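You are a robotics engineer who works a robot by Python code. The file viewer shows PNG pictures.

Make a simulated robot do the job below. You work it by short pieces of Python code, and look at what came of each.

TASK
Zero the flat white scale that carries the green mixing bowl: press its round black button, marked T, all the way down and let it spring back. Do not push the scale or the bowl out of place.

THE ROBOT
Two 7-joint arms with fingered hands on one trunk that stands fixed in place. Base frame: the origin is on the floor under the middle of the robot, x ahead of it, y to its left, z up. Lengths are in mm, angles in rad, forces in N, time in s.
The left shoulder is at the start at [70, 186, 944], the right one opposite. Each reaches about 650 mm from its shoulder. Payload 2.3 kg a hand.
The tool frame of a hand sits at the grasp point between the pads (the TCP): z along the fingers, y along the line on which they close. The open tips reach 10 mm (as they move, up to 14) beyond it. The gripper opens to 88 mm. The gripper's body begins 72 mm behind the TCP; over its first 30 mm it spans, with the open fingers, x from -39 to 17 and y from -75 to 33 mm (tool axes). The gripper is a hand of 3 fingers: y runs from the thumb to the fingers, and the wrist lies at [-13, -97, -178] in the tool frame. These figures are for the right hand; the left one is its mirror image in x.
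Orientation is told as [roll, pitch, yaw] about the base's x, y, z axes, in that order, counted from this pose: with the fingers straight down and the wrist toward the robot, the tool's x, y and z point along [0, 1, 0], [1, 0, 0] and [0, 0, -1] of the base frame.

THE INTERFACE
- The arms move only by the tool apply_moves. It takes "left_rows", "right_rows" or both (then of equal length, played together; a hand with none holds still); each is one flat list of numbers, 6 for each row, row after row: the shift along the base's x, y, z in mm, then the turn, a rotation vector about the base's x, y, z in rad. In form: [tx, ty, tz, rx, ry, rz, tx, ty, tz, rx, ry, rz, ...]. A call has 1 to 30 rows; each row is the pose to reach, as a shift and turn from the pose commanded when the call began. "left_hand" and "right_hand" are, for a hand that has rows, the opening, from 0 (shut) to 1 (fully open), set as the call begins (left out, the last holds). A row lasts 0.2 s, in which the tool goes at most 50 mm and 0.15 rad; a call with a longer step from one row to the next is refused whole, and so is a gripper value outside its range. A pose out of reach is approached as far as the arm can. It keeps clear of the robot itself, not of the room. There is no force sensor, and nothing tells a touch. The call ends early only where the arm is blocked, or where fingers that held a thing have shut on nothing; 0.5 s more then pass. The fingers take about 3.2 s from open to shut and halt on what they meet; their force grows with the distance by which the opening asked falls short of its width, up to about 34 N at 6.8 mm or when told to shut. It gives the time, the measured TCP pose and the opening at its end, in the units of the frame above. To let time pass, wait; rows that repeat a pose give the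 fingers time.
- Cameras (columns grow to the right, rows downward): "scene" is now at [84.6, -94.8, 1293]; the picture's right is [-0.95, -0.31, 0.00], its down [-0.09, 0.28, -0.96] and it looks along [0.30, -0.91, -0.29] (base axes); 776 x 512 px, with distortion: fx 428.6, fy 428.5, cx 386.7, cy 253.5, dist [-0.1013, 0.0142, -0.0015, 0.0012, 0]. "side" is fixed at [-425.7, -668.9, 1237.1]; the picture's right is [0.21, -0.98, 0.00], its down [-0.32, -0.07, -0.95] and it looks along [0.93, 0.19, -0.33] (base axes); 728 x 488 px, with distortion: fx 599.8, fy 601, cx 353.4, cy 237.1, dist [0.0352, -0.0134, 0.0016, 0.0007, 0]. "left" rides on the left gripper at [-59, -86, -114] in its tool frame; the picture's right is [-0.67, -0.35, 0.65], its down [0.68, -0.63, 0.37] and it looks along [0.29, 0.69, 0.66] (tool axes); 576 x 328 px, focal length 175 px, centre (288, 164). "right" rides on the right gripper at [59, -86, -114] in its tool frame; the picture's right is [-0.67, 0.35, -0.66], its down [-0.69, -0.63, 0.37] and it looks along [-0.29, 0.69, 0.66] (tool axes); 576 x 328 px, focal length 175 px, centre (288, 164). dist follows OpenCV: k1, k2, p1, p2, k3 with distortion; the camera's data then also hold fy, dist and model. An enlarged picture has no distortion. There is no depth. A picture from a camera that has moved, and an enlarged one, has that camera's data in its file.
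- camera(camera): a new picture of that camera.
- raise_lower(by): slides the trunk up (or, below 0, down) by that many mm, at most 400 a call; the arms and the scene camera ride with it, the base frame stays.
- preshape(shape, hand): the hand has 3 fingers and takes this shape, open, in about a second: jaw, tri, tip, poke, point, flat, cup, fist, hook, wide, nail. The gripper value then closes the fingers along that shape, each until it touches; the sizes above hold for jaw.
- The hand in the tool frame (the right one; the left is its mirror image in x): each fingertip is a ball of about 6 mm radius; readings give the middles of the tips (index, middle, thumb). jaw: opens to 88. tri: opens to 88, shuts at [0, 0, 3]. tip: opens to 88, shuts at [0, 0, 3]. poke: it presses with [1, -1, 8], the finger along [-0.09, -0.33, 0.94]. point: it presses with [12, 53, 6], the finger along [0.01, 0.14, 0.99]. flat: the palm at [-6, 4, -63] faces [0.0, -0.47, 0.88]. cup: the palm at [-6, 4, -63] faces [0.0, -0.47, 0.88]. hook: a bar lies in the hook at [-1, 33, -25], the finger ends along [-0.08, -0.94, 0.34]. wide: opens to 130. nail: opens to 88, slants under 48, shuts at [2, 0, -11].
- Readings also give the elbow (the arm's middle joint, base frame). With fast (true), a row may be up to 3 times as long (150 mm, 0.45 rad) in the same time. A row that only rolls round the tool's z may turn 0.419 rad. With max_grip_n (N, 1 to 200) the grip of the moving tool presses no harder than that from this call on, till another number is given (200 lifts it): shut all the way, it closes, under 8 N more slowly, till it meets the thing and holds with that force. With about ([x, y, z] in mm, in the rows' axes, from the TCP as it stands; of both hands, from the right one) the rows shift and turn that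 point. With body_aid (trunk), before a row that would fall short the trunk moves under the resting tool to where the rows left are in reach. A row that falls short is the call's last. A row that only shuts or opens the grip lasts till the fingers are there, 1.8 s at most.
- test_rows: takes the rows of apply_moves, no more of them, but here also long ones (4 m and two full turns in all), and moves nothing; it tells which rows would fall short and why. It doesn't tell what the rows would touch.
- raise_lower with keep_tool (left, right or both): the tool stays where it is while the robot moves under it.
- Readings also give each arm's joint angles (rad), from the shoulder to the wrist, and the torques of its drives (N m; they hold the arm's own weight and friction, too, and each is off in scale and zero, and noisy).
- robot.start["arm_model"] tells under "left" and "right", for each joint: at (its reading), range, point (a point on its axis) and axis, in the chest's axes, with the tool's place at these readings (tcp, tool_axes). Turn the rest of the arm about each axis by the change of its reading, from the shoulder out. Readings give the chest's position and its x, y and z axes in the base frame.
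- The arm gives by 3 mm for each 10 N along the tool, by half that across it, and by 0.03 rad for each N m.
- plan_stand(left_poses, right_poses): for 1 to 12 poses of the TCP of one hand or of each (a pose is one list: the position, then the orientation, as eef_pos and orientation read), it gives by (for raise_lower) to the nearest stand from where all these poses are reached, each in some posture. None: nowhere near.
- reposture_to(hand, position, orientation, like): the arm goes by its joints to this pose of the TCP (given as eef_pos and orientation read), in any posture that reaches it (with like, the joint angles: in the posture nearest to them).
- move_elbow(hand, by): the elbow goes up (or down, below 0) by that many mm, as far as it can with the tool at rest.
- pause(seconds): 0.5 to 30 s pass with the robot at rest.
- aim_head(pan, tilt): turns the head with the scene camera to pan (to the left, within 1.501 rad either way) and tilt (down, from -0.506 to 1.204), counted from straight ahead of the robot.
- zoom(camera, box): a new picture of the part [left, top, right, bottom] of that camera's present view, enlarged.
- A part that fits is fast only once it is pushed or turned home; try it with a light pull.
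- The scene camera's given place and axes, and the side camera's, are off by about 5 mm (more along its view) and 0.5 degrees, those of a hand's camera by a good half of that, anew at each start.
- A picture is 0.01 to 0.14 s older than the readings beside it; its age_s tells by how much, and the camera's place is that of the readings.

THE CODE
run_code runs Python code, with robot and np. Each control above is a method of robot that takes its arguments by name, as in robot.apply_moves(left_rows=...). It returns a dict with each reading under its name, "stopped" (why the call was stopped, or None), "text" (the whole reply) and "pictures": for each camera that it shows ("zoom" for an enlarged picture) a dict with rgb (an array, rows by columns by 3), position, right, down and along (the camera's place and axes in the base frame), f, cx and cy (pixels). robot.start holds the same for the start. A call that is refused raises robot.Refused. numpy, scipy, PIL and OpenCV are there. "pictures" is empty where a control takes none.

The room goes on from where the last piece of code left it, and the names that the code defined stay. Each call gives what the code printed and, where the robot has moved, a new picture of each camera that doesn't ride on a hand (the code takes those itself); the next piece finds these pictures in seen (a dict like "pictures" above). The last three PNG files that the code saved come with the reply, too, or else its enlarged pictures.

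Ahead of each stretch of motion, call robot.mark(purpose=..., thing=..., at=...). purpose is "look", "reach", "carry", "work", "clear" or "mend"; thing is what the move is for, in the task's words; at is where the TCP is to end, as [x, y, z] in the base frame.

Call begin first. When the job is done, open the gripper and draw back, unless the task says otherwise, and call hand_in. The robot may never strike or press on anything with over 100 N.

Request:
begin()

```text
The code runs in /workdir/runs/start0.
t: 0.0
left_eef_pos: [357.7, -62.8, 1067.5]
left_orientation: [0.004, -0.001, 0.0]
left_grip_width: 87.5
left_shape: jaw
left_fingertips: [[-4.6, 48.5, 1.7], [9.0, 49.8, 3.1], [-0.7, -50.0, 0.8]]
left_joint angles: [2.55, -0.216, 1.653, 0.764, 1.792, 1.806, -2.119]
left_joint torques: [4.79, 3.2, 1.32, -0.77, -0.23, -0.24, 0.05]
left_elbow: [193.6, 114.2, 1127.0]
right_eef_pos: [291.4, -350.0, 1036.7]
right_orientation: [0.002, 0.002, -0.001]
right_grip_width: 87.6
right_shape: jaw
right_fingertips: [[4.9, 49.2, 2.4], [-9.1, 49.3, 3.2], [-0.2, -50.6, 1.4]]
right_joint angles: [2.717, -0.216, -1.581, 1.566, -2.059, 1.684, 1.761]
right_joint torques: [2.52, -0.97, -1.72, -1.53, 0.35, -0.02, 0.02]
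right_elbow: [164.9, -159.2, 1151.6]
trunk travel left (down, up): [-502.0, 338.0]
chest position: [3.5, -2.4, 943.9]
chest axes: [[1.0, 0.0, -0.0033], [0.0, 1.0, 0.0023], [0.0033, -0.0023, 1.0]]
head pan, tilt: [-1.253, 0.293]
at 0 s; pictures: scene, side
```

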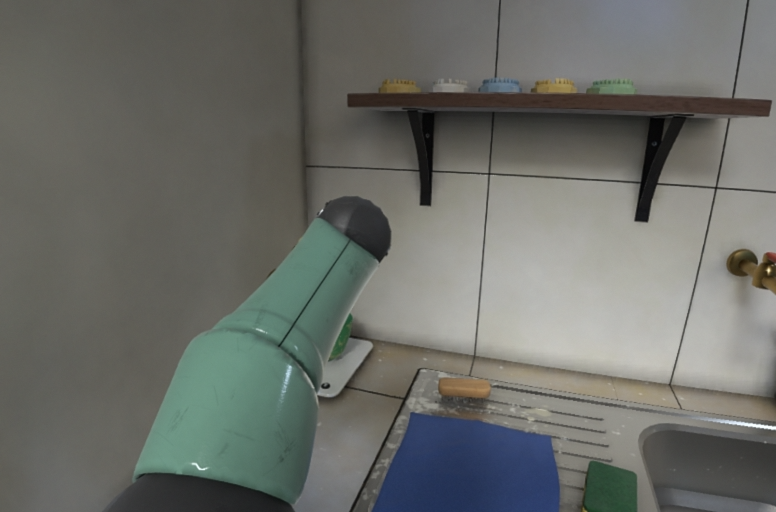

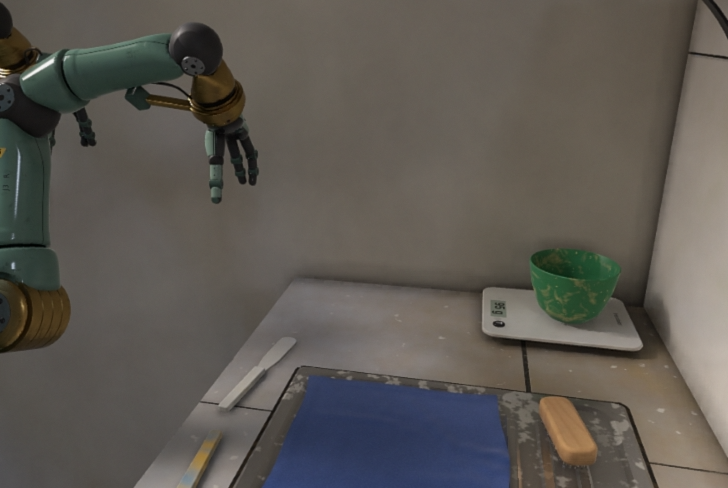

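```python
from PIL import Image
z1=robot.zoom(camera="side", box=[470,235,660,362])
z2=robot.zoom(camera="scene", box=[290,320,410,410])
z3=robot.zoom(camera="side", box=[470,290,540,340])
print(z1['text'])
print({k:v for k,v in z1['pictures']['zoom'].items() if k!='rgb'})
print(robot.start.keys())
print(robot.start['arm_model'])
```

```text
3.84 times; it has an f, cx and cy of its own
{'position': array([-425.7, -668.9, 1237.1]), 'right': array([ 0.2051, -0.9787,  0.    ]), 'down': array([-0.3198, -0.067 , -0.9451]), 'along': array([ 0.925 ,  0.1939, -0.3267]), 'f': 2302.3, 'cx': -442.0, 'cy': 8.8, 'age_s': 0.024}
dict_keys(['stopped', 'text', 't', 'left_eef_pos', 'left_orientation', 'left_grip_width', 'left_shape', 'left_fingertips', 'left_joint angles', 'left_joint torques', 'left_elbow', 'right_eef_pos', 'right_orientation', 'right_grip_width', 'right_shape', 'right_fingertips', 'right_joint angles', 'right_joint torques', 'right_elbow', 'trunk travel left (down, up)', 'chest position', 'chest axes', 'head pan, tilt', 'pictures', 'arm_model'])
{'left': {'at': [2.54923, -0.2159, 1.65318, 0.76498, 1.7921, 1.80694, -2.11953], 'range': [[-1.15192, 2.96706], [-0.40143, 2.56563], [-2.56563, 2.56563], [0.03491, 2.51327], [-2.86234, 2.86234], [-2.00713, 2.00713], [-3.00197, 3.00197]], 'point': [[66.9, 134.3, -0.4], [66.9, 188.1, -0.5], [104.2, 173.5, 55.3], [186.8, 117.0, 182.4], [216.2, 73.9, 231.1], [253.9, -45.0, 302.4], [287.2, -45.1, 258.7]], 'axis': [[0.0, -1.0, 0.0023], [-0.8314, 0.0013, 0.5557], [-0.5428, 0.2124, -0.8126], [0.8188, -0.0817, -0.5683], [-0.262, 0.8276, -0.4964], [0.6781, 0.5239, 0.5155], [-0.6064, 0.0023, 0.7952]], 'slides': [False, False, False, False, False, False, False], 'tcp': [351.8, -58.2, 125.2], 'tool_axes': [[-0.0007, 1.0, -0.0035], [1.0, 0.0008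, 0.0057], [0.0057, -0.0035, -1.0]]}, 'right': {'at': [2.71713, -0.21642, -1.58092, 1.56539, -2.05949, 1.68424, 1.76086], 'range': [[-1.15192, 2.96706], [-0.40143, 2.56563], [-2.56563, 2.56563], [0.03491, 2.51327], [-2.86234, 2.86234], [-2.00713, 2.00713], [-3.00197, 3.00197]], 'point': [[66.9, -130.1, 0.2], [66.9, -183.8, 0.4], [94.3, -168.9, 61.5], [160.1, -156.7, 208.8], [174.7, -217.5, 243.3], [186.3, -357.5, 273.1], [219.6, -357.7, 229.3]], 'axis': [[0.0, -1.0, 0.0023], [0.9126, -0.0009, -0.4088], [0.3992, 0.2168, 0.8909], [0.9135, -0.0109, -0.4067], [0.0806, -0.975, 0.2071], [0.7809, 0.1909, 0.5947], [0.6063, -0.0027, -0.7952]], 'slides': [False, False, False, False, False, False, False], 'tcp': [284.1, -345.4, 95.8], 'tool_axes': [[0.0, 1.0, -0.0034], [1.0, 0.0001, 0.0056], [0.0056, -0.0034, -1.0]]}}
at 0 s; pictures: 002_zoom.png, 003_zoom.png, 004_zoom.png
```

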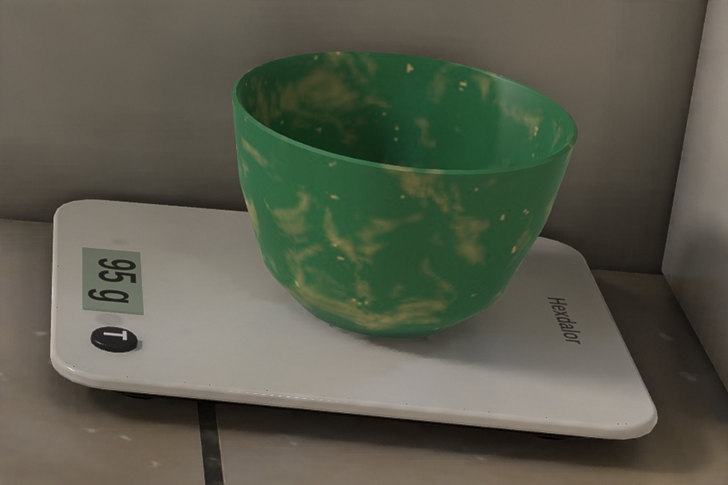

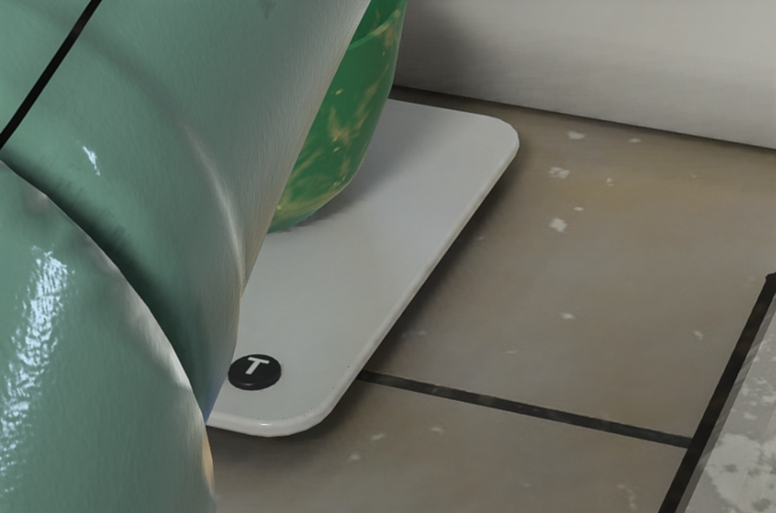

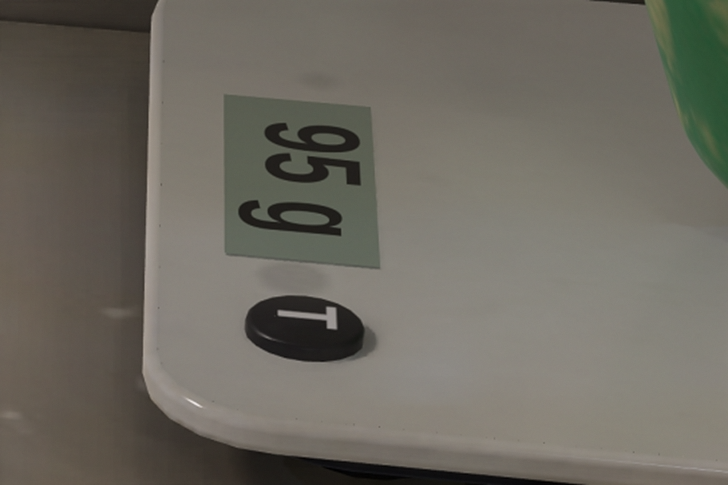

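```python
def ray(p,u,v):
    d=np.array(p['along'])+np.array(p['right'])*(u-p['cx'])/p['f']+np.array(p['down'])*(v-p['cy'])/p.get('fy',p['f'])
    return np.array(p['position'],float), d/np.linalg.norm(d)
def tri(rs):
    A=np.zeros((3,3));b=np.zeros(3)
    for o,d in rs:
        M=np.eye(3)-np.outer(d,d);A+=M;b+=M@o
    x=np.linalg.solve(A,b)
    return x,[np.linalg.norm(np.cross(x-o,d)) for o,d in rs]
def onz(r,z):
    o,d=r; return o+d*(z-o[2])/d[2]
def proj(p,x):
    v=np.array(x)-p['position']; w=v@p['along']
    return np.array([p['cx']+p['f']*(v@p['right'])/w,p['cy']+p.get('fy',p['f'])*(v@p['down'])/w])
P1,P2,P3=[z['pictures']['zoom'] for z in (z1,z2,z3)]
B,e=tri([ray(P3,304,322),ray(P2,255,370)]);print(B,e)
print(ray(P3,304,322),ray(P2,255,370))
print('T junction',tri([ray(P3,331,318),ray(P2,258,361)]))
print('corner back',tri([ray(P1,650,424),ray(P2,513,128)]))
print('corner front',tri([ray(P1,62,370),ray(P2,305,422)]))
for uv in [(245,322),(364,325),(304,296),(304,349)]: print(onz(ray(P3,*uv),B[2]))
for uv in [(229,370),(281,370),(255,354),(255,386)]: print(onz(ray(P2,*uv),B[2]))
for uv in [(60,205),(60,370),(650,425),(580,250),(385,310)]: print('sc',onz(ray(P1,*uv),B[2]-3))
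c=robot.camera(camera='right'); 
Image.fromarray(c['pictures']['right']['rgb']).resize((1152,656)).save('r.png')
print({k:v for k,v in c['pictures']['right'].items() if k!='rgb'})
print(proj(c['pictures']['right'],B))
c2=robot.camera(camera='left'); 
Image.fromarray(c2['pictures']['left']['rgb']).resize((1152,656)).save('l.png')
print(proj(c2['pictures']['left'],B))
```

```text
[ 408.99930341 -715.20024206  821.39776605] [np.float64(1.008100725617314), np.float64(1.0081007256171577)]
(array([-425.7, -668.9, 1237.1]), array([ 0.8944462 , -0.05004967, -0.44436587])) (array([  84.6,  -94.8, 1293. ]), array([ 0.38384636, -0.73445977, -0.55967027]))
T junction (array([ 409.80470371, -719.2219211 ,  822.12302809]), [np.float64(0.9848177270288198), np.float64(0.9848177270287013)])
corner back (array([ 386.16923728, -906.1969116 ,  817.31631731]), [np.float64(1.3181024554352576), np.float64(1.3181024554352574)])
corner front (array([ 381.40766128, -695.75215944,  819.73810763]), [np.float64(0.5413235247058233), np.float64(0.5413235247055663)])
[ 409.18427767 -706.81683263  821.39776605]
[ 411.91905714 -724.74880921  821.39776605]
[ 420.04171797 -715.88084953  821.39776605]
[ 401.88496232 -715.55852666  821.39776605]
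[ 416.36895016 -710.91464761  821.39776605]
[ 399.72120175 -716.46035411  821.39776605]
[ 412.13947338 -722.05634698  821.39776605]
[ 404.04014104 -705.49976502  821.39776605]
sc [ 543.29290439 -694.81767147  818.39776605]
sc [ 384.90710295 -695.3545674   818.39776605]
sc [ 385.92535722 -906.5616755   818.39776605]
sc [ 540.65965728 -912.39086618  818.39776605]
sc [ 463.90784766 -823.62755615  818.39776605]
{'position': array([ 205.4, -291.2, 1152. ]), 'right': array([ 0.349 , -0.6712,  0.6539]), 'down': array([-0.6297, -0.6848, -0.3669]), 'along': array([ 0.694 , -0.2837, -0.6617]), 'f': 175.0, 'cx': 288.0, 'cy': 164.0, 'age_s': 0.041}
[338.80971081 267.26549703]
[ 917.14967745 -225.78511879]
at 0 s; pictures: r.png, l.png
```

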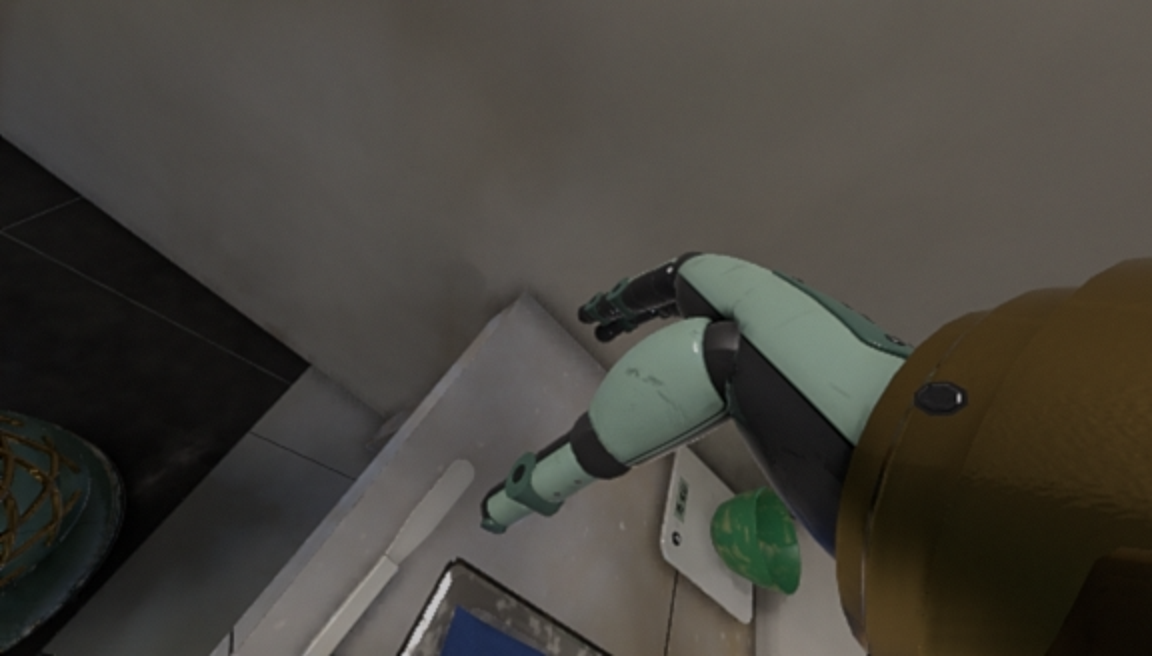

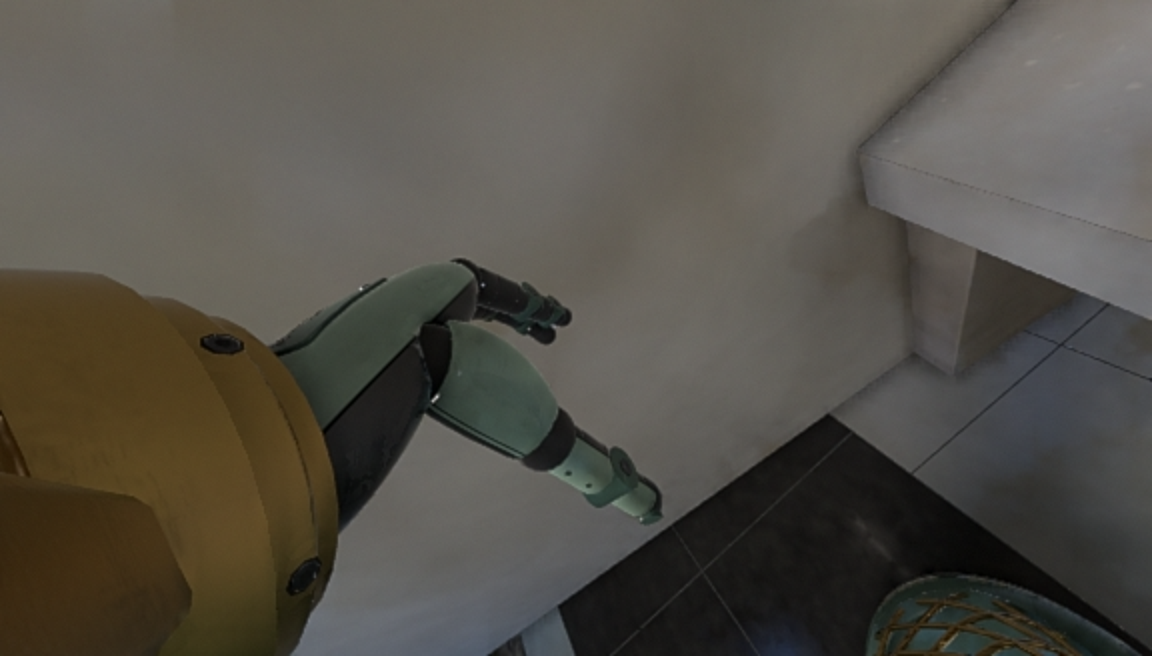

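```python
from scipy.spatial.transform import Rotation as Ro
R0=np.array([[0,1,0],[1,0,0],[0,0,-1.]]).T
def Rtool(o): return Ro.from_euler('xyz',o).as_matrix()@R0
def ori(R): return Ro.from_matrix(R@R0.T).as_euler('xyz')
am=robot.start['arm_model']['right']
def fk(q):
    R=np.eye(3);t=np.zeros(3);pts=[]
    for i in range(7):
        p=np.array(am['point'][i]);a=np.array(am['axis'][i]);a=a/np.linalg.norm(a)
        pts.append(R@p+t)
        Ri=Ro.from_rotvec(a*(q[i]-am['at'][i])).as_matrix()
        t=t+R@(p-Ri@p);R=R@Ri
    return R@np.array(am['tcp'])+t,R@np.array(am['tool_axes']).T,pts
for e in [0.035,0.2,0.4,0.6,0.8,1.0]:
    q=list(am['at']);q[3]=e;_,_,pts=fk(q);print(e,np.linalg.norm(pts[5]-pts[1]))
tips={'poke':np.array([1,-1,8.]),'point':np.array([12,53,6.])}
for s in tips:
  for yaw in [-1.0]:
    for tilt in [0,10,20,25,30,35,40,45,50,55,60]:
        o=[0,-np.radians(tilt),yaw];R=Rtool(o)
        p=B-R@tips[s]
        w=p+R@np.array([-13,-97,-178])
        r=robot.plan_stand(right_poses=[list(p+[0,0,25])+o,list(p-[0,0,8])+o])
        print(s,yaw,tilt,p.round(),w.round(),round(np.linalg.norm((w-[70,-186,944])[:2])),r['text'][:200])
```

```text
0.035 440.6857777636184
0.2 442.3547169231342
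0.4 440.3502308136763
0.6 433.9528841293151
0.8 423.22691221131083
1.0 408.28005794685106
poke -1.0 0 [ 409. -717.  829.] [ 345. -642. 1007.] 533 by: None
poke -1.0 10 [ 408. -715.  829.] [ 329. -616.  988.] 502 by: None
poke -1.0 20 [ 407. -714.  829.] [ 314. -593.  963.] 475 by: None
poke -1.0 25 [ 407. -714.  829.] [ 308. -583.  949.] 463 by: None
poke -1.0 30 [ 406. -713.  829.] [ 302. -575.  934.] 453 by: None
poke -1.0 35 [ 406. -713.  829.] [ 297. -567.  919.] 443 by: None
poke -1.0 40 [ 406. -712.  828.] [ 293. -560.  902.] 436 by: None
poke -1.0 45 [ 405. -712.  828.] [ 289. -555.  885.] 429 by: None
poke -1.0 50 [ 405. -711.  827.] [ 287. -551.  867.] 425 by: None
poke -1.0 55 [ 405. -711.  827.] [ 285. -548.  849.] 421 by: None
poke -1.0 60 [ 405. -710.  826.] [ 284. -547.  831.] 420 by: None
point -1.0 0 [ 370. -677.  827.] [ 307. -602. 1005.] 479 by: None
point -1.0 10 [ 370. -677.  818.] [ 291. -578.  977.] 450 by: None
point -1.0 20 [ 371. -678.  809.] [ 278. -557.  943.] 425 by: None
point -1.0 25 [ 372. -679.  804.] [ 272. -549.  925.] 416 by: 0.0
point -1.0 30 [ 372. -681.  800.] [ 268. -542.  906.] 407 by: 0.0
point -1.0 35 [ 374. -682.  796.] [ 265. -537.  886.] 401 by: 0.0
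point -1.0 40 [ 375. -684.  792.] [ 262. -532.  866.] 396 by: -100.0
point -1.0 45 [ 376. -687.  788.] [ 260. -530.  845.] 393 by: -100.0
point -1.0 50 [ 378. -689.  785.] [ 260. -529.  825.] 392 by: -100.0
point -1.0 55 [ 380. -692.  781.] [ 260. -529.  804.] 393 by: -100.0
point -1.0 60 [ 382. -695.  778.] [ 261. -532.  783.] 395 by: -100.0
at 0 s; pictures: scene, side
```

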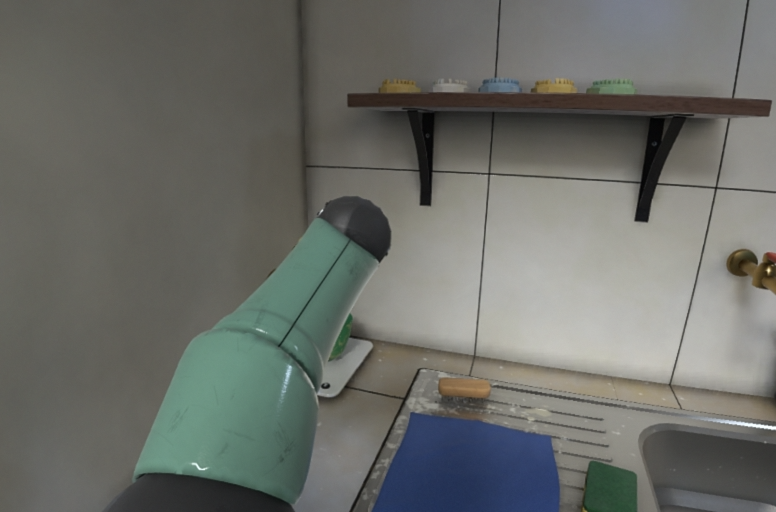

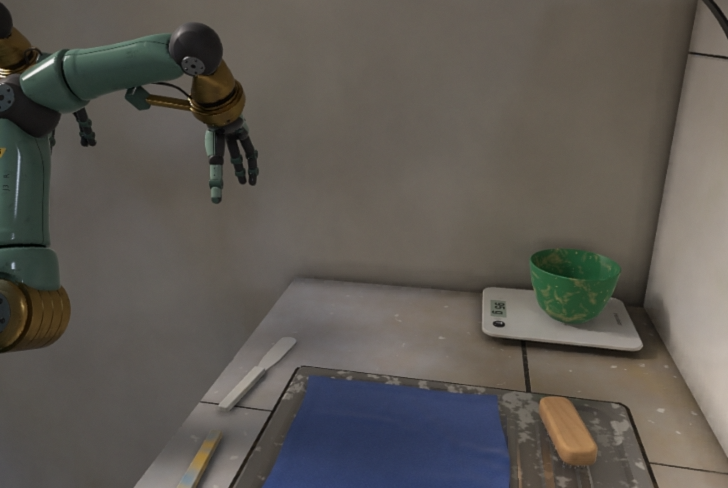

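```python
st=robot.start
p0=np.array(st['right_eef_pos']);Rc=Rtool(st['right_orientation'])
def row(p,R,p0,Rc): return list(np.array(p)-p0)+list(Ro.from_matrix(R@Rc.T).as_rotvec())
for s,tl in [('point',[15,18,20,22,25,28]),('poke',[40,45,50])]:
  for yaw in [-1.0,-1.2]:
    for tilt in tl:
        o=[0,-np.radians(tilt),yaw];R=Rtool(o);p=B-R@tips[s]
        rows=row(p+[0,0,70],R,p0,Rc)+row(p+[0,0,25],R,p0,Rc)+row(p+[0,0,-8],R,p0,Rc)
        r=robot.test_rows(right_rows=[float(x) for x in rows])
        print(s,yaw,tilt,r['text'][:400])
# counter: grout line meets the sink's rim
za=robot.zoom(camera='side',box=[490,340,660,454]);zb=robot.zoom(camera='scene',box=[340,340,460,420]);zc=robot.zoom(camera='right',box=[300,235,420,325])
```

```text
point -1.0 15 every row is in reach
right fingertips at the last pose, as now bent (base frame): [[399.0, -714.0, 817.0], [388.0, -722.0, 816.0], [343.0, -636.0, 792.0]]
point -1.0 18 every row is in reach
right fingertips at the last pose, as now bent (base frame): [[399.0, -714.0, 816.0], [388.0, -722.0, 816.0], [344.0, -637.0, 787.0]]
point -1.0 20 every row is in reach
right fingertips at the last pose, as now bent (base frame): [[399.0, -714.0, 816.0], [388.0, -722.0, 816.0], [344.0, -638.0, 783.0]]
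point -1.0 22 every row is in reach
right fingertips at the last pose, as now bent (base frame): [[399.0, -713.0, 816.0], [388.0, -722.0, 816.0], [345.0, -639.0, 780.0]]
point -1.0 25 every row is in reach
right fingertips at the last pose, as now bent (base frame): [[399.0, -713.0, 816.0], [388.0, -722.0, 815.0], [346.0, -640.0, 775.0]]
point -1.0 28 every row is in reach
right fingertips at the last pose, as now bent (base frame): [[399.0, -713.0, 816.0], [388.0, -722.0, 815.0], [347.0, -642.0, 770.0]]
point -1.2 15 right hand would fall short: row 1 (row 1: joint 7 at its end (1 is at the shoulder); short by 7.0 mm and 0.017 rad; another posture of the arm reaches the last pose; with body_aid the robot looks for a place from which the rows are in reach)
right fingertips at the last pose, as now bent (base frame): [[399.0, -712.0, 817.0], [387.0, -718.0, 816.0], [360.0, -625.0, 792.0]]
point -1.2 18 every row is in reach
right fingertips at the last pose, as now bent (base frame): [[399.0, -712.0, 816.0], [387.0, -718.0, 816.0], [360.0, -626.0, 787.0]]
point -1.2 20 every row is in reach
right fingertips at the last pose, as now bent (base frame): [[399.0, -712.0, 816.0], [386.0, -718.0, 816.0], [360.0, -627.0, 783.0]]
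point -1.2 22 every row is in reach
right fingertips at the last pose, as now bent (base frame): [[399.0, -712.0, 816.0], [386.0, -718.0, 816.0], [361.0, -628.0, 780.0]]
point -1.2 25 every row is in reach
right fingertips at the last pose, as now bent (base frame): [[399.0, -712.0, 816.0], [386.0, -718.0, 815.0], [362.0, -630.0, 775.0]]
point -1.2 28 every row is in reach
right fingertips at the last pose, as now bent (base frame): [[399.0, -712.0, 816.0], [386.0, -718.0, 815.0], [362.0, -632.0, 770.0]]
poke -1.0 40 every row is in reach
right fingertips at the last pose, as now bent (base frame): [[429.0, -741.0, 851.0], [418.0, -750.0, 851.0], [384.0, -679.0, 788.0]]
poke -1.0 45 every row is in reach
right fingertips at the last pose, as now bent (base frame): [[428.0, -738.0, 853.0], [417.0, -747.0, 854.0], [385.0, -681.0, 784.0]]
poke -1.0 50 every row is in reach
right fingertips at the last pose, as now bent (base frame): [[426.0, -735.0, 856.0], [415.0, -744.0, 856.0], [387.0, -684.0, 781.0]]
poke -1.2 40 every row is in reach
right fingertips at the last pose, as now bent (base frame): [[424.0, -745.0, 851.0], [411.0, -751.0, 851.0], [391.0, -675.0, 788.0]]
poke -1.2 45 every row is in reach
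right fingertips at the last pose, as now bent (base frame): [[422.0, -742.0, 853.0], [410.0, -748.0, 854.0], [392.0, -678.0, 784.0]]
poke -1.2 50 every row is in reach
right fingertips at the last pose, as now bent (base frame): [[421.0, -738.0, 856.0], [409.0, -745.0, 856.0], [393.0, -680.0, 781.0]]
at 0 s; pictures: scene, side, 048_zoom.png, 049_zoom.png, 050_zoom.png
```

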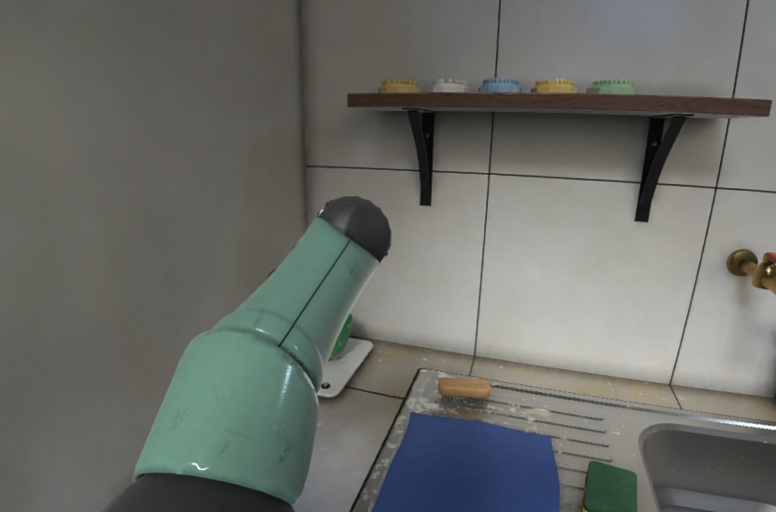

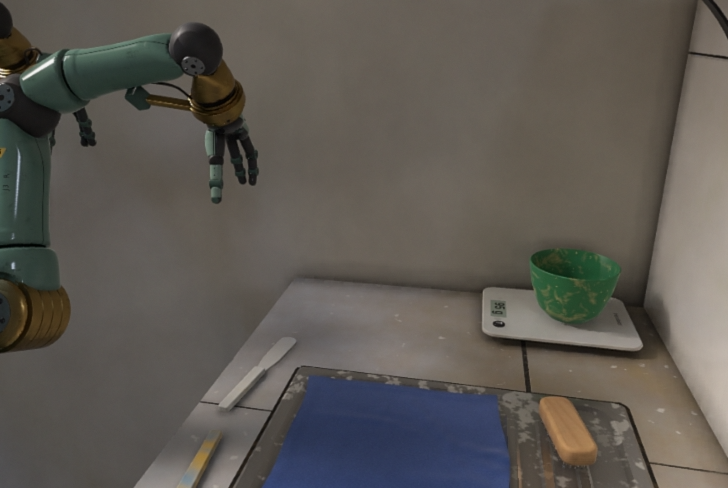

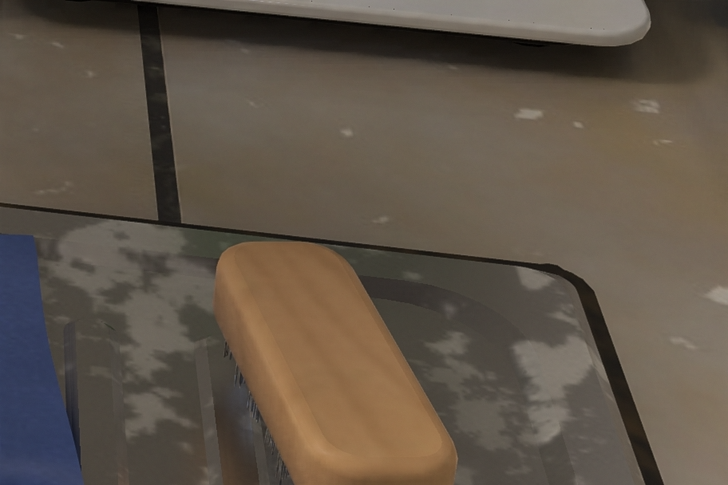

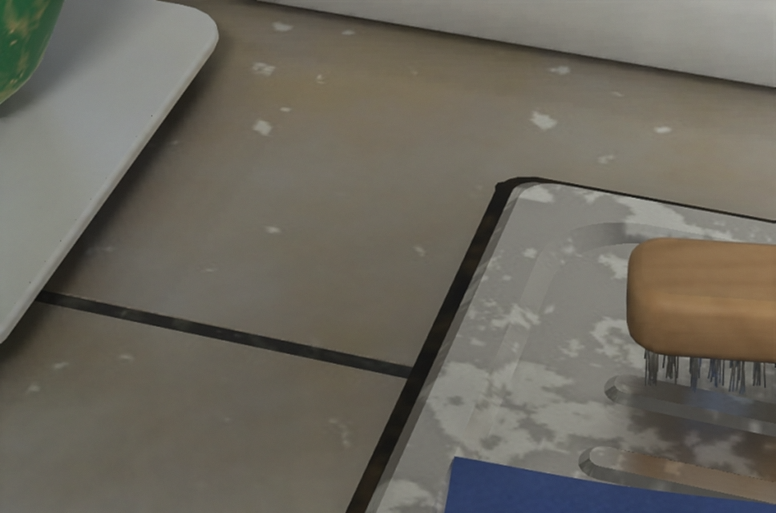

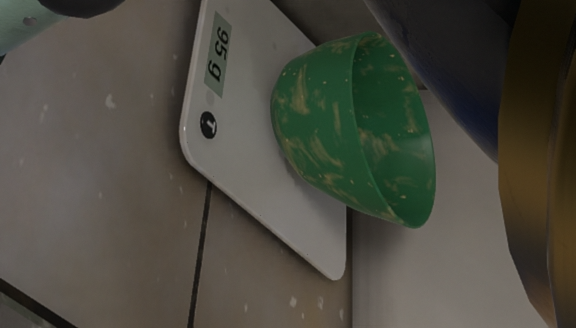

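```python
Pa,Pb,Pc=[z['pictures']['zoom'] for z in (za,zb,zc)]
for a,b in [((529,114),(262,127)),((346,132),(273,230)),((646,106),(263,69)),((380,220),(419,251))]:
    print(tri([ray(Pa,*a),ray(Pb,*b)]))
print(tri([ray(P3,304,322),ray(P2,255,370),ray(Pc,209,125)]))
print('bowl rim',[onz(ray(P1,*uv),z).round() for uv in [(233,98),(577,130),(405,112)] for z in (890,900)])
print(tri([ray(P1,405,112),ray(Pc,394,130)]))
o=[0,-np.radians(20),-1.0];Rg=Rtool(o)
hover=B+[0,0,35]-Rg@tips['point']
robot.mark(purpose='reach',thing='round black T button of the scale',at=[float(x) for x in hover])
r=robot.preshape(shape='point',hand='right');print(r['text'])
zz=robot.zoom(camera='side',box=[160,90,320,220])
zz2=robot.zoom(camera='right',box=[220,90,460,260])
```

```text
(array([ 353.53865902, -867.64755495,  800.38014839]), [np.float64(0.8953552045871817), np.float64(0.89535520458687)])
(array([ 329.31439304, -808.55736063,  800.8112929 ]), [np.float64(0.9539785905930327), np.float64(0.9539785905930964)])
(array([ 366.27002354, -905.47974151,  800.35302257]), [np.float64(1.0307072889067364), np.float64(1.030707288906896)])
(array([ 280.91932125, -812.53777944,  800.36712343]), [np.float64(0.772515239862515), np.float64(0.7725152398624285)])
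(array([ 405.92666893, -714.53567664,  822.11781744]), [np.float64(1.8849525548753727), np.float64(2.3184871549469883), np.float64(2.821543992436449)])
bowl rim [array([ 504., -760.,  890.]), array([ 477., -758.,  900.]), array([ 495., -893.,  890.]), array([ 469., -886.,  900.]), array([ 502., -828.,  890.]), array([ 475., -823.,  900.])]
(array([ 453.7723249 , -819.5137582 ,  906.86822558]), [np.float64(1.0590968681198485), np.float64(1.0590968681202475)])
t: 1.6
left_eef_pos: [357.4, -62.7, 1067.9]
left_orientation: [0.004, 0.001, 0.0]
left_grip_width: 87.5
left_shape: jaw
left_fingertips: [[-4.6, 48.5, 1.7], [9.0, 49.8, 3.1], [-0.7, -50.0, 0.8]]
left_joint angles: [2.55, -0.218, 1.653, 0.757, 1.792, 1.81, -2.124]
left_joint torques: [4.5, 3.15, 1.3, -0.82, -0.25, -0.24, 0.05]
left_elbow: [187.3, 114.8, 1124.3]
right_eef_pos: [291.2, -350.5, 1036.5]
right_orientation: [0.002, 0.002, -0.001]
right_grip_width: 0.0
right_shape: point
right_fingertips: [[11.1, 54.5, -0.2], [-8.0, -6.9, -43.3], [15.1, 28.0, -22.6]]
right_joint angles: [2.717, -0.215, -1.581, 1.564, -2.059, 1.684, 1.761]
right_joint torques: [2.35, -0.89, -1.74, -1.63, 0.35, -0.02, 0.03]
right_elbow: [161.9, -157.9, 1151.3]
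trunk travel left (down, up): [-502.0, 338.0]
chest position: [3.3, -2.4, 943.9]
chest axes: [[1.0, 0.0, -0.0032], [0.0, 1.0, 0.0023], [0.0032, -0.0023, 1.0]]
head pan, tilt: [-1.253, 0.293]
at 2 s; pictures: scene, side, 053_zoom.png, 054_zoom.png
```

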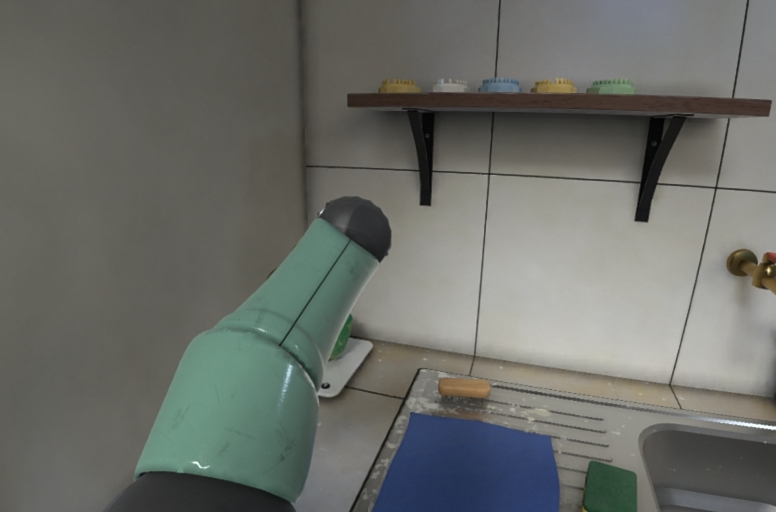

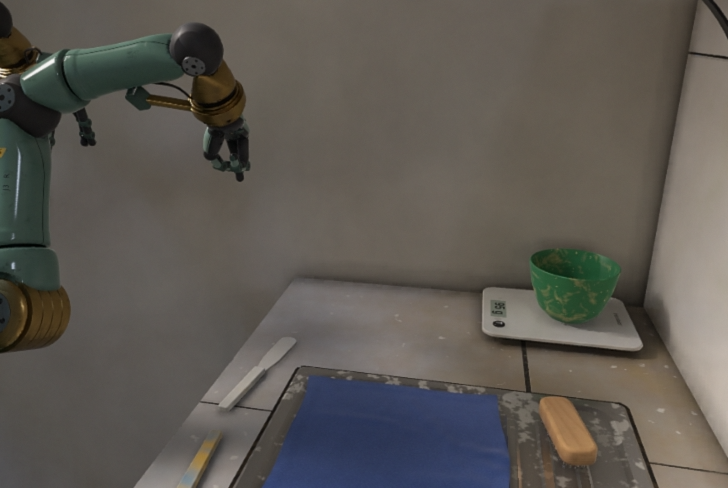

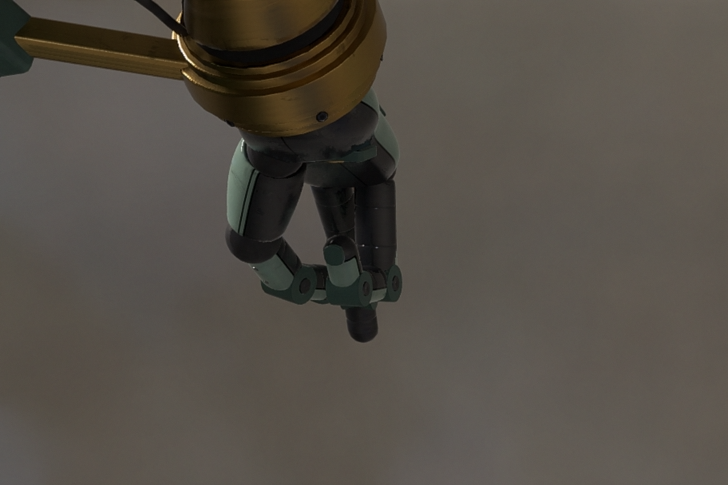

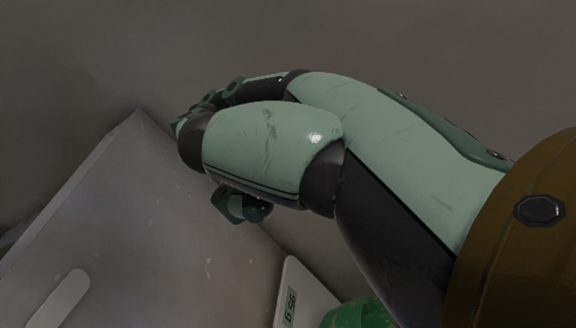

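```python
C=np.array([11.1,54.5,-0.2])  # middle of the index tip
B0=np.array([407.5,-715,821.7])
o=[0,-np.radians(20),-1.0];Rg=Rtool(o)
p0=np.array(r['right_eef_pos']);Rc=Rtool(r['right_orientation'])
hover=B0+[0,0,6+25]-Rg@C
c1=p0+(hover-p0)*np.array([.35,.35,.1]); c2=hover+np.array([-15,50,70])
rv=Ro.from_matrix(Rg@Rc.T).as_rotvec()
N=16;rows=[]
for i in range(1,N+1):
    s=i/N;s=s*s*(3-2*s)
    p=(1-s)**3*p0+3*s*(1-s)**2*c1+3*s*s*(1-s)*c2+s**3*hover
    rows.append(list(p-p0)+list(rv*s))
rows=np.array(rows);d=np.diff(np.vstack([np.zeros(6),rows]),axis=0)
print(np.linalg.norm(d[:,:3],axis=1).max(),np.linalg.norm(d[:,3:],axis=1).max())
t=robot.test_rows(right_rows=rows.ravel().tolist());print(t['text'])
if t['text'].startswith('every row'):
    robot.mark(purpose='reach',thing='round black T button of the scale',at=hover.tolist())
    r=robot.apply_moves(right_rows=rows.ravel().tolist());print(r['text'])
    tipc=np.array(r['right_eef_pos'])+Rtool(r['right_orientation'])@np.array(r['right_fingertips'][0]);print(hover,tipc)
    h1=robot.zoom(camera='side',box=[440,265,560,345]);h2=robot.zoom(camera='scene',box=[270,335,380,408]);h3=robot.zoom(camera='right',box=[220,100,380,190])
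```

```text
41.78721383543572 0.09832370210734419
every row is in reach
right fingertips at the last pose, as now bent (base frame): [[406.0, -713.0, 853.0], [351.0, -663.0, 872.0], [393.0, -683.0, 866.0]]
t: 5.5
left_eef_pos: [357.9, -63.1, 1067.9]
left_orientation: [0.004, 0.001, 0.002]
left_grip_width: 87.5
left_shape: jaw
left_fingertips: [[-4.6, 48.5, 1.7], [9.0, 49.8, 3.1], [-0.7, -50.0, 0.8]]
left_joint angles: [2.55, -0.206, 1.655, 0.777, 1.794, 1.808, -2.117]
left_joint torques: [4.65, 2.74, 1.31, -0.99, -0.24, -0.24, 0.04]
left_elbow: [188.4, 117.5, 1128.3]
right_eef_pos: [371.4, -679.8, 833.9]
right_orientation: [-0.005, -0.35, -0.996]
right_grip_width: 80.7
right_shape: point
right_fingertips: [[11.2, 52.5, 0.0], [-8.6, -5.8, -48.4], [15.2, 25.5, -23.1]]
right_joint angles: [1.943, 0.691, -1.264, 0.831, -1.436, 0.546, 2.255]
right_joint torques: [3.88, -1.65, -2.43, -1.43, 0.19, -0.19, 0.05]
right_elbow: [223.7, -348.1, 996.5]
right joints allow a turn about the tool's z of: [0.175, -0.349]
trunk travel left (down, up): [-502.0, 338.0]
chest position: [4.4, -3.8, 944.4]
chest axes: [[1.0, 0.0, -0.0039], [0.0, 1.0, 0.0043], [0.0039, -0.0043, 1.0]]
head pan, tilt: [-1.253, 0.293]
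[ 370.52599503 -677.96045351  833.87196366] [ 407.62242336 -715.11912245  851.84953024]
at 5 s; pictures: scene, side, 058_zoom.png, 059_zoom.png, 060_zoom.png
```

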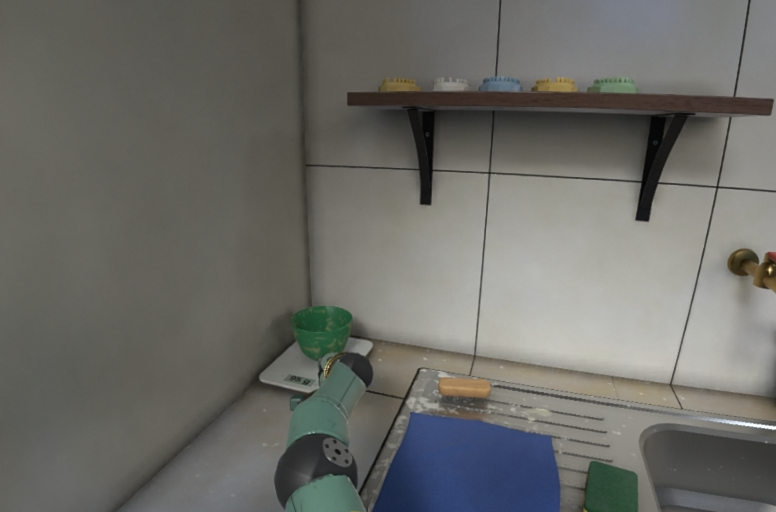

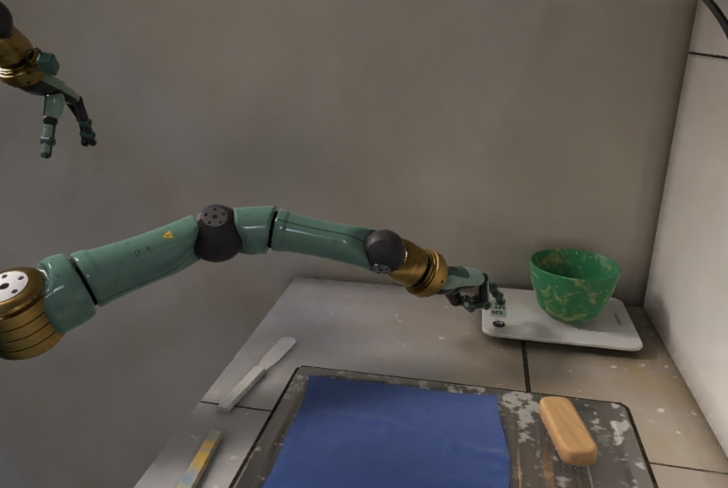

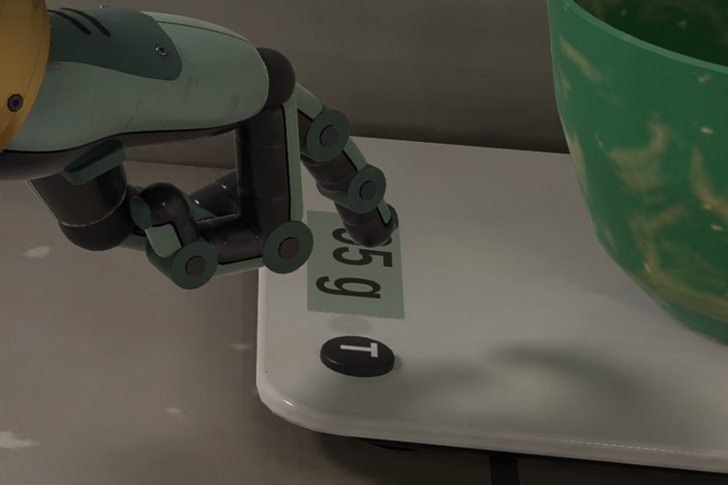

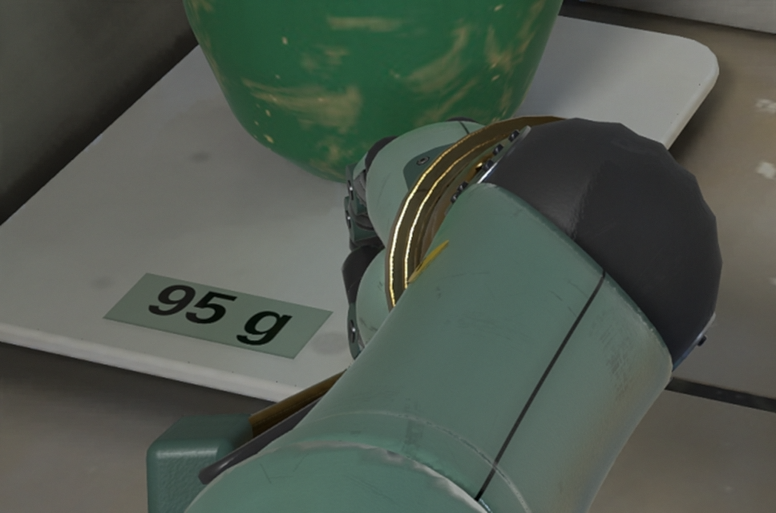

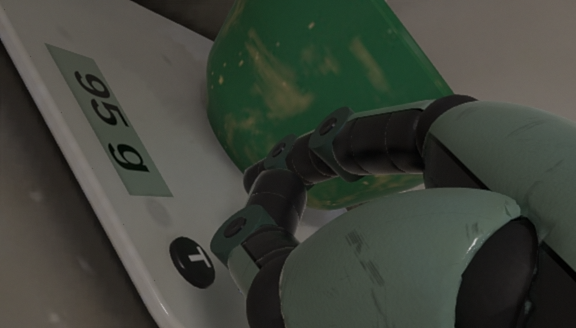

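```python
import cv2
g1=robot.zoom(camera='side',box=[462,285,535,334])['pictures']['zoom']
g3=robot.zoom(camera='right',box=[240,132,336,186])['pictures']['zoom']
H1,H3=h1['pictures']['zoom'],h3['pictures']['zoom']
Bn,e=tri([ray(H1,357,353),ray(H3,193,262)]);print('button side+hand',Bn,e)
print('button hand+hand',tri([ray(Pc,209,125),ray(H3,193,262)]))
print('button all',tri([ray(Pc,209,125),ray(H3,193,262),ray(H1,357,353),ray(P2,255,370)]))
print('tip',tri([ray(H1,372,226),ray(H3,256,178)]),tipc)
for n,g in (('a',g1),('b',g3)):
    k=2 if n=='b' else 1.5
    im=cv2.resize(np.clip(g['rgb'].astype(float)*1.6,0,255).astype(np.uint8),None,fx=k,fy=k,interpolation=cv2.INTER_CUBIC)
    u=proj(g,tipc)*k;rad=6*g['f']/((tipc-g['position'])@g['along'])*k
    cv2.circle(im,tuple(int(x) for x in u),int(rad),(255,0,0),1)
    for a in np.linspace(0,6.28,24):
        u=proj(g,Bn+9*np.array([np.cos(a),np.sin(a),0]))*k;cv2.circle(im,tuple(int(x) for x in u),1,(255,255,0),-1)
    Image.fromarray(im).save(n+'.png')
```

```text
button side+hand [ 402.13670139 -714.19658296  822.46485001] [np.float64(3.107040238851784), np.float64(3.107040238851765)]
button hand+hand (array([ 402.59210842, -715.44518585,  819.55050381]), [np.float64(1.4305021252539343), np.float64(1.4305021252538515)])
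button all (array([ 404.14412809, -713.86336949,  821.94405994]), [np.float64(1.22287268222045), np.float64(3.9265903498440298), np.float64(2.9130842373309074), np.float64(3.570357890833902)])
tip (array([ 411.41417881, -716.25813114,  853.09983212]), [np.float64(2.3587078786936484), np.float64(2.3587078786936924)]) [ 407.62242336 -715.11912245  851.84953024]
at 5 s; pictures: a.png, b.png
```

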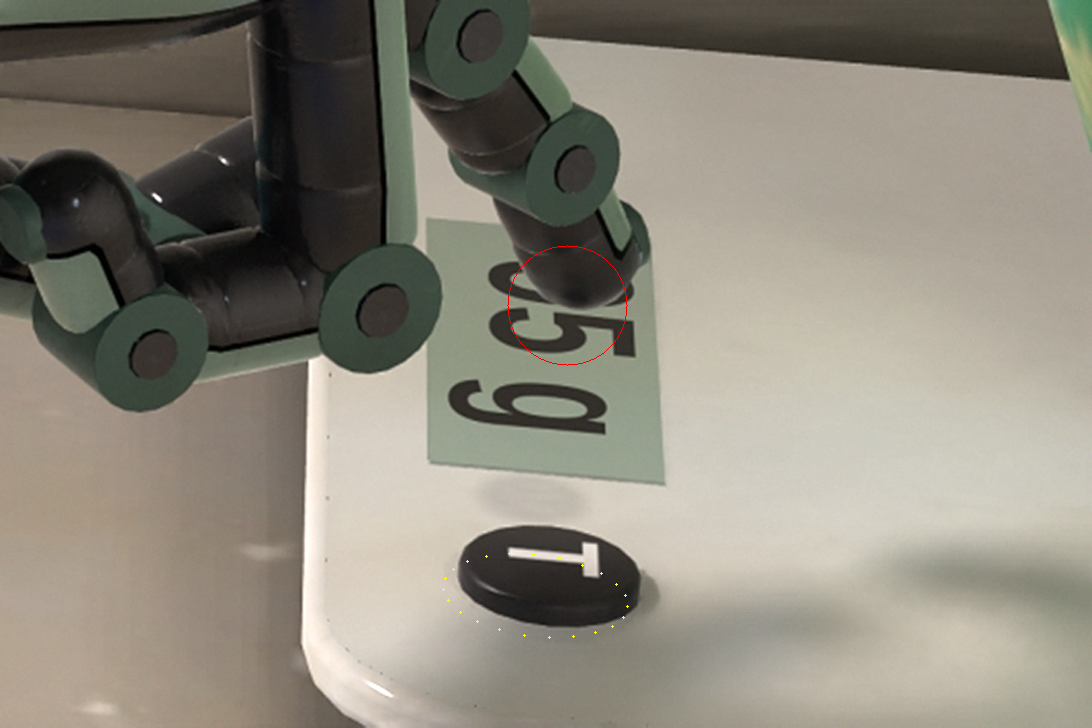

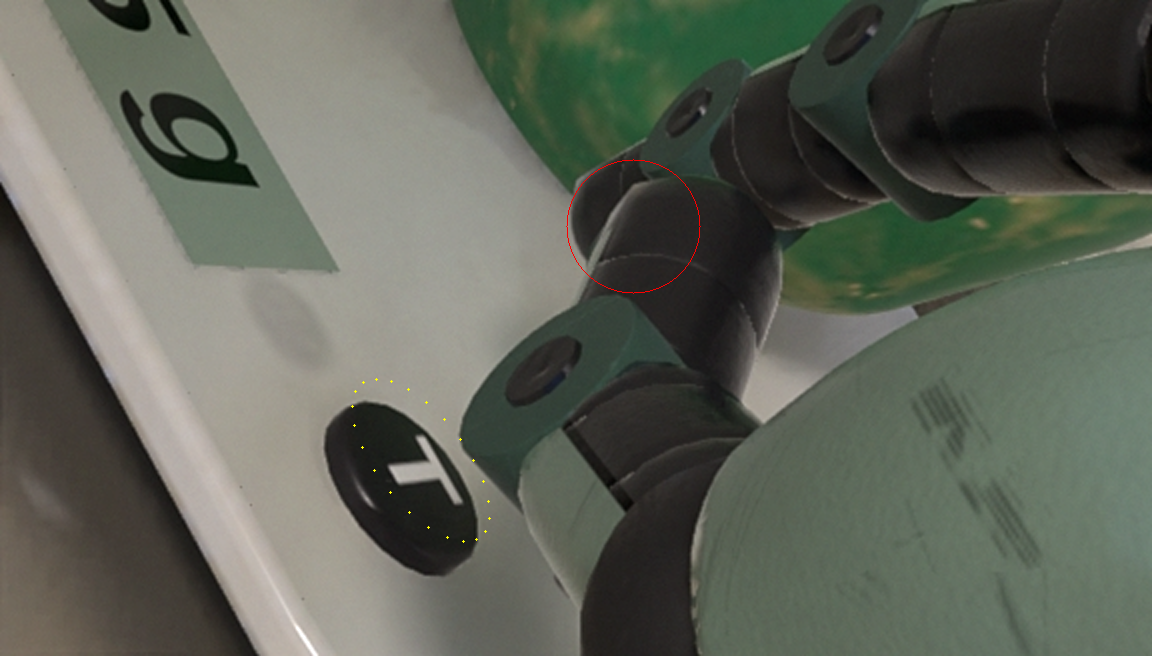

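```python
offS=np.array([583,251])/1.5-proj(g1,tipc)
for offH in (np.array([0,0.]),np.array([637,214])/2-proj(g3,tipc)):
    rs=[ray(g1,*(np.array([550,567])/1.5-offS)),ray(g3,*(np.array([410,483])/2-offH))]
    print(offS,offH,tri(rs))
    print(' hh',tri([ray(Pc,209,125),rs[1]]))
    Bx=tri(rs)[0]
    print(' diam hand',np.linalg.norm(onz(ray(g3,*(np.array([358,402])/2-offH)),Bx[2])-onz(ray(g3,*(np.array([460,567])/2-offH)),Bx[2])),
      'side',np.linalg.norm(onz(ray(g1,*(np.array([459,563])/1.5-offS)),Bx[2])-onz(ray(g1,*(np.array([640,573])/1.5-offS)),Bx[2])))
    for a,b in [((429,461),(193,266)),((665,483),(338,270)),((591,559),(441,471))]:
        print('  ',tri([ray(g1,*(np.array(a)/1.5-offS)),ray(g3,*(np.array(b)/2-offH))]))
```

```text
[ 10.50487351 -36.39306699] [0. 0.] (array([ 401.08747791, -714.17897943,  820.08776295]), [np.float64(0.0316595466140177), np.float64(0.03165954661410427)])
 hh (array([ 401.77756574, -713.40958416,  821.30353984]), [np.float64(1.2237459750495745), np.float64(1.2237459750495074)])
 diam hand 18.36558573552387 side 17.70887557077752
   (array([ 426.76060295, -702.66163876,  818.01826173]), [np.float64(0.07138537100263893), np.float64(0.07138537100262092)])
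   (array([ 426.77201234, -726.33783741,  818.25791574]), [np.float64(0.3430443407422872), np.float64(0.34304434074226764)])
   (array([ 401.23496875, -718.10006154,  821.40505986]), [np.float64(0.05028122871201585), np.float64(0.050281228712044705)])
[ 10.50487351 -36.39306699] [ 1.71021556 -6.33901758] (array([ 400.42978615, -713.95491836,  819.81892492]), [np.float64(0.6043037463395963), np.float64(0.6043037463396285)])
 hh (array([ 401.44921389, -713.535281  ,  820.7179804 ]), [np.float64(1.8264826295528804), np.float64(1.8264826295528445)])
 diam hand 18.221080643810144 side 17.720292068551895
   (array([ 426.08389984, -702.4606453 ,  817.75566908]), [np.float64(0.4934674235028743), np.float64(0.49346742350304684)])
   (array([ 426.05247242, -726.12785871,  817.9386251 ]), [np.float64(0.28701765253609285), np.float64(0.28701765253603573)])
   (array([ 400.57273841, -717.8782751 ,  821.12388553]), [np.float64(0.5326148306337158), np.float64(0.5326148306333415)])
at 5 s; pictures: none, as the robot has not moved
```

```python
Bt=np.array([400.7,-713.5,821.0])
d=Bt+[0,0,6]-tipc
rows=[]
for fx,dz in [(.45,19),(.85,11),(1,5),(1,1.5),(1,-1),(1,-3),(1,-4.5)]:
    rows+= [d[0]*fx,d[1]*fx,d[2]+dz,0,0,0]
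robot.mark(purpose='work',thing='round black T button of the scale',at=(np.array(r['right_eef_pos'])+rows[-6:-3]).tolist())
r=robot.apply_moves(right_rows=[float(x) for x in rows]);print(r['text'])
def look():
    global tipn
    tipn=np.array(r['right_eef_pos'])+Rtool(r['right_orientation'])@np.array(r['right_fingertips'][0]);print('tip',tipn)
    ga=robot.zoom(camera='side',box=[462,295,535,344])['pictures']['zoom']
    gb=robot.zoom(camera='right',box=[240,110,352,174])['pictures']['zoom']
    for n,g,k in (('a',ga,1.5),('b',gb,2)):
        Image.fromarray(cv2.resize(np.clip(g['rgb'].astype(float)*1.6,0,255).astype(np.uint8),None,fx=k,fy=k,interpolation=cv2.INTER_CUBIC)).save(n+'.png')
    return ga,gb
ga,gb=look()
```

```text
t: 7.3
left_eef_pos: [357.7, -62.8, 1067.8]
left_orientation: [0.004, 0.001, 0.002]
left_grip_width: 87.5
left_shape: jaw
left_fingertips: [[-4.6, 48.5, 1.7], [9.0, 49.8, 3.1], [-0.7, -50.0, 0.8]]
left_joint angles: [2.55, -0.208, 1.655, 0.773, 1.792, 1.808, -2.117]
left_joint torques: [4.13, 2.74, 1.23, -0.99, -0.27, -0.25, 0.02]
left_elbow: [192.5, 116.6, 1126.6]
right_eef_pos: [364.6, -678.6, 805.0]
right_orientation: [-0.005, -0.352, -0.996]
right_grip_width: 0.1
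right_shape: point
right_fingertips: [[11.8, 53.3, 0.1], [-8.6, -5.8, -48.4], [15.2, 25.5, -23.1]]
right_joint angles: [1.909, 0.705, -1.164, 0.894, -1.3, 0.49, 2.058]
right_joint torques: [3.81, -1.69, -2.0, -0.92, 0.19, -0.06, -0.02]
right_elbow: [224.5, -349.4, 986.2]
right joints allow a turn about the tool's z of: [0.175, -0.524]
trunk travel left (down, up): [-502.0, 338.0]
chest position: [3.1, -3.9, 944.1]
chest axes: [[1.0, 0.0, -0.0034], [0.0001, 1.0, 0.0036], [0.0034, -0.0036, 1.0]]
head pan, tilt: [-1.253, 0.293]
tip [ 401.7335782  -714.22306492  823.22730413]
at 7 s; pictures: scene, side, a.png, b.png
```

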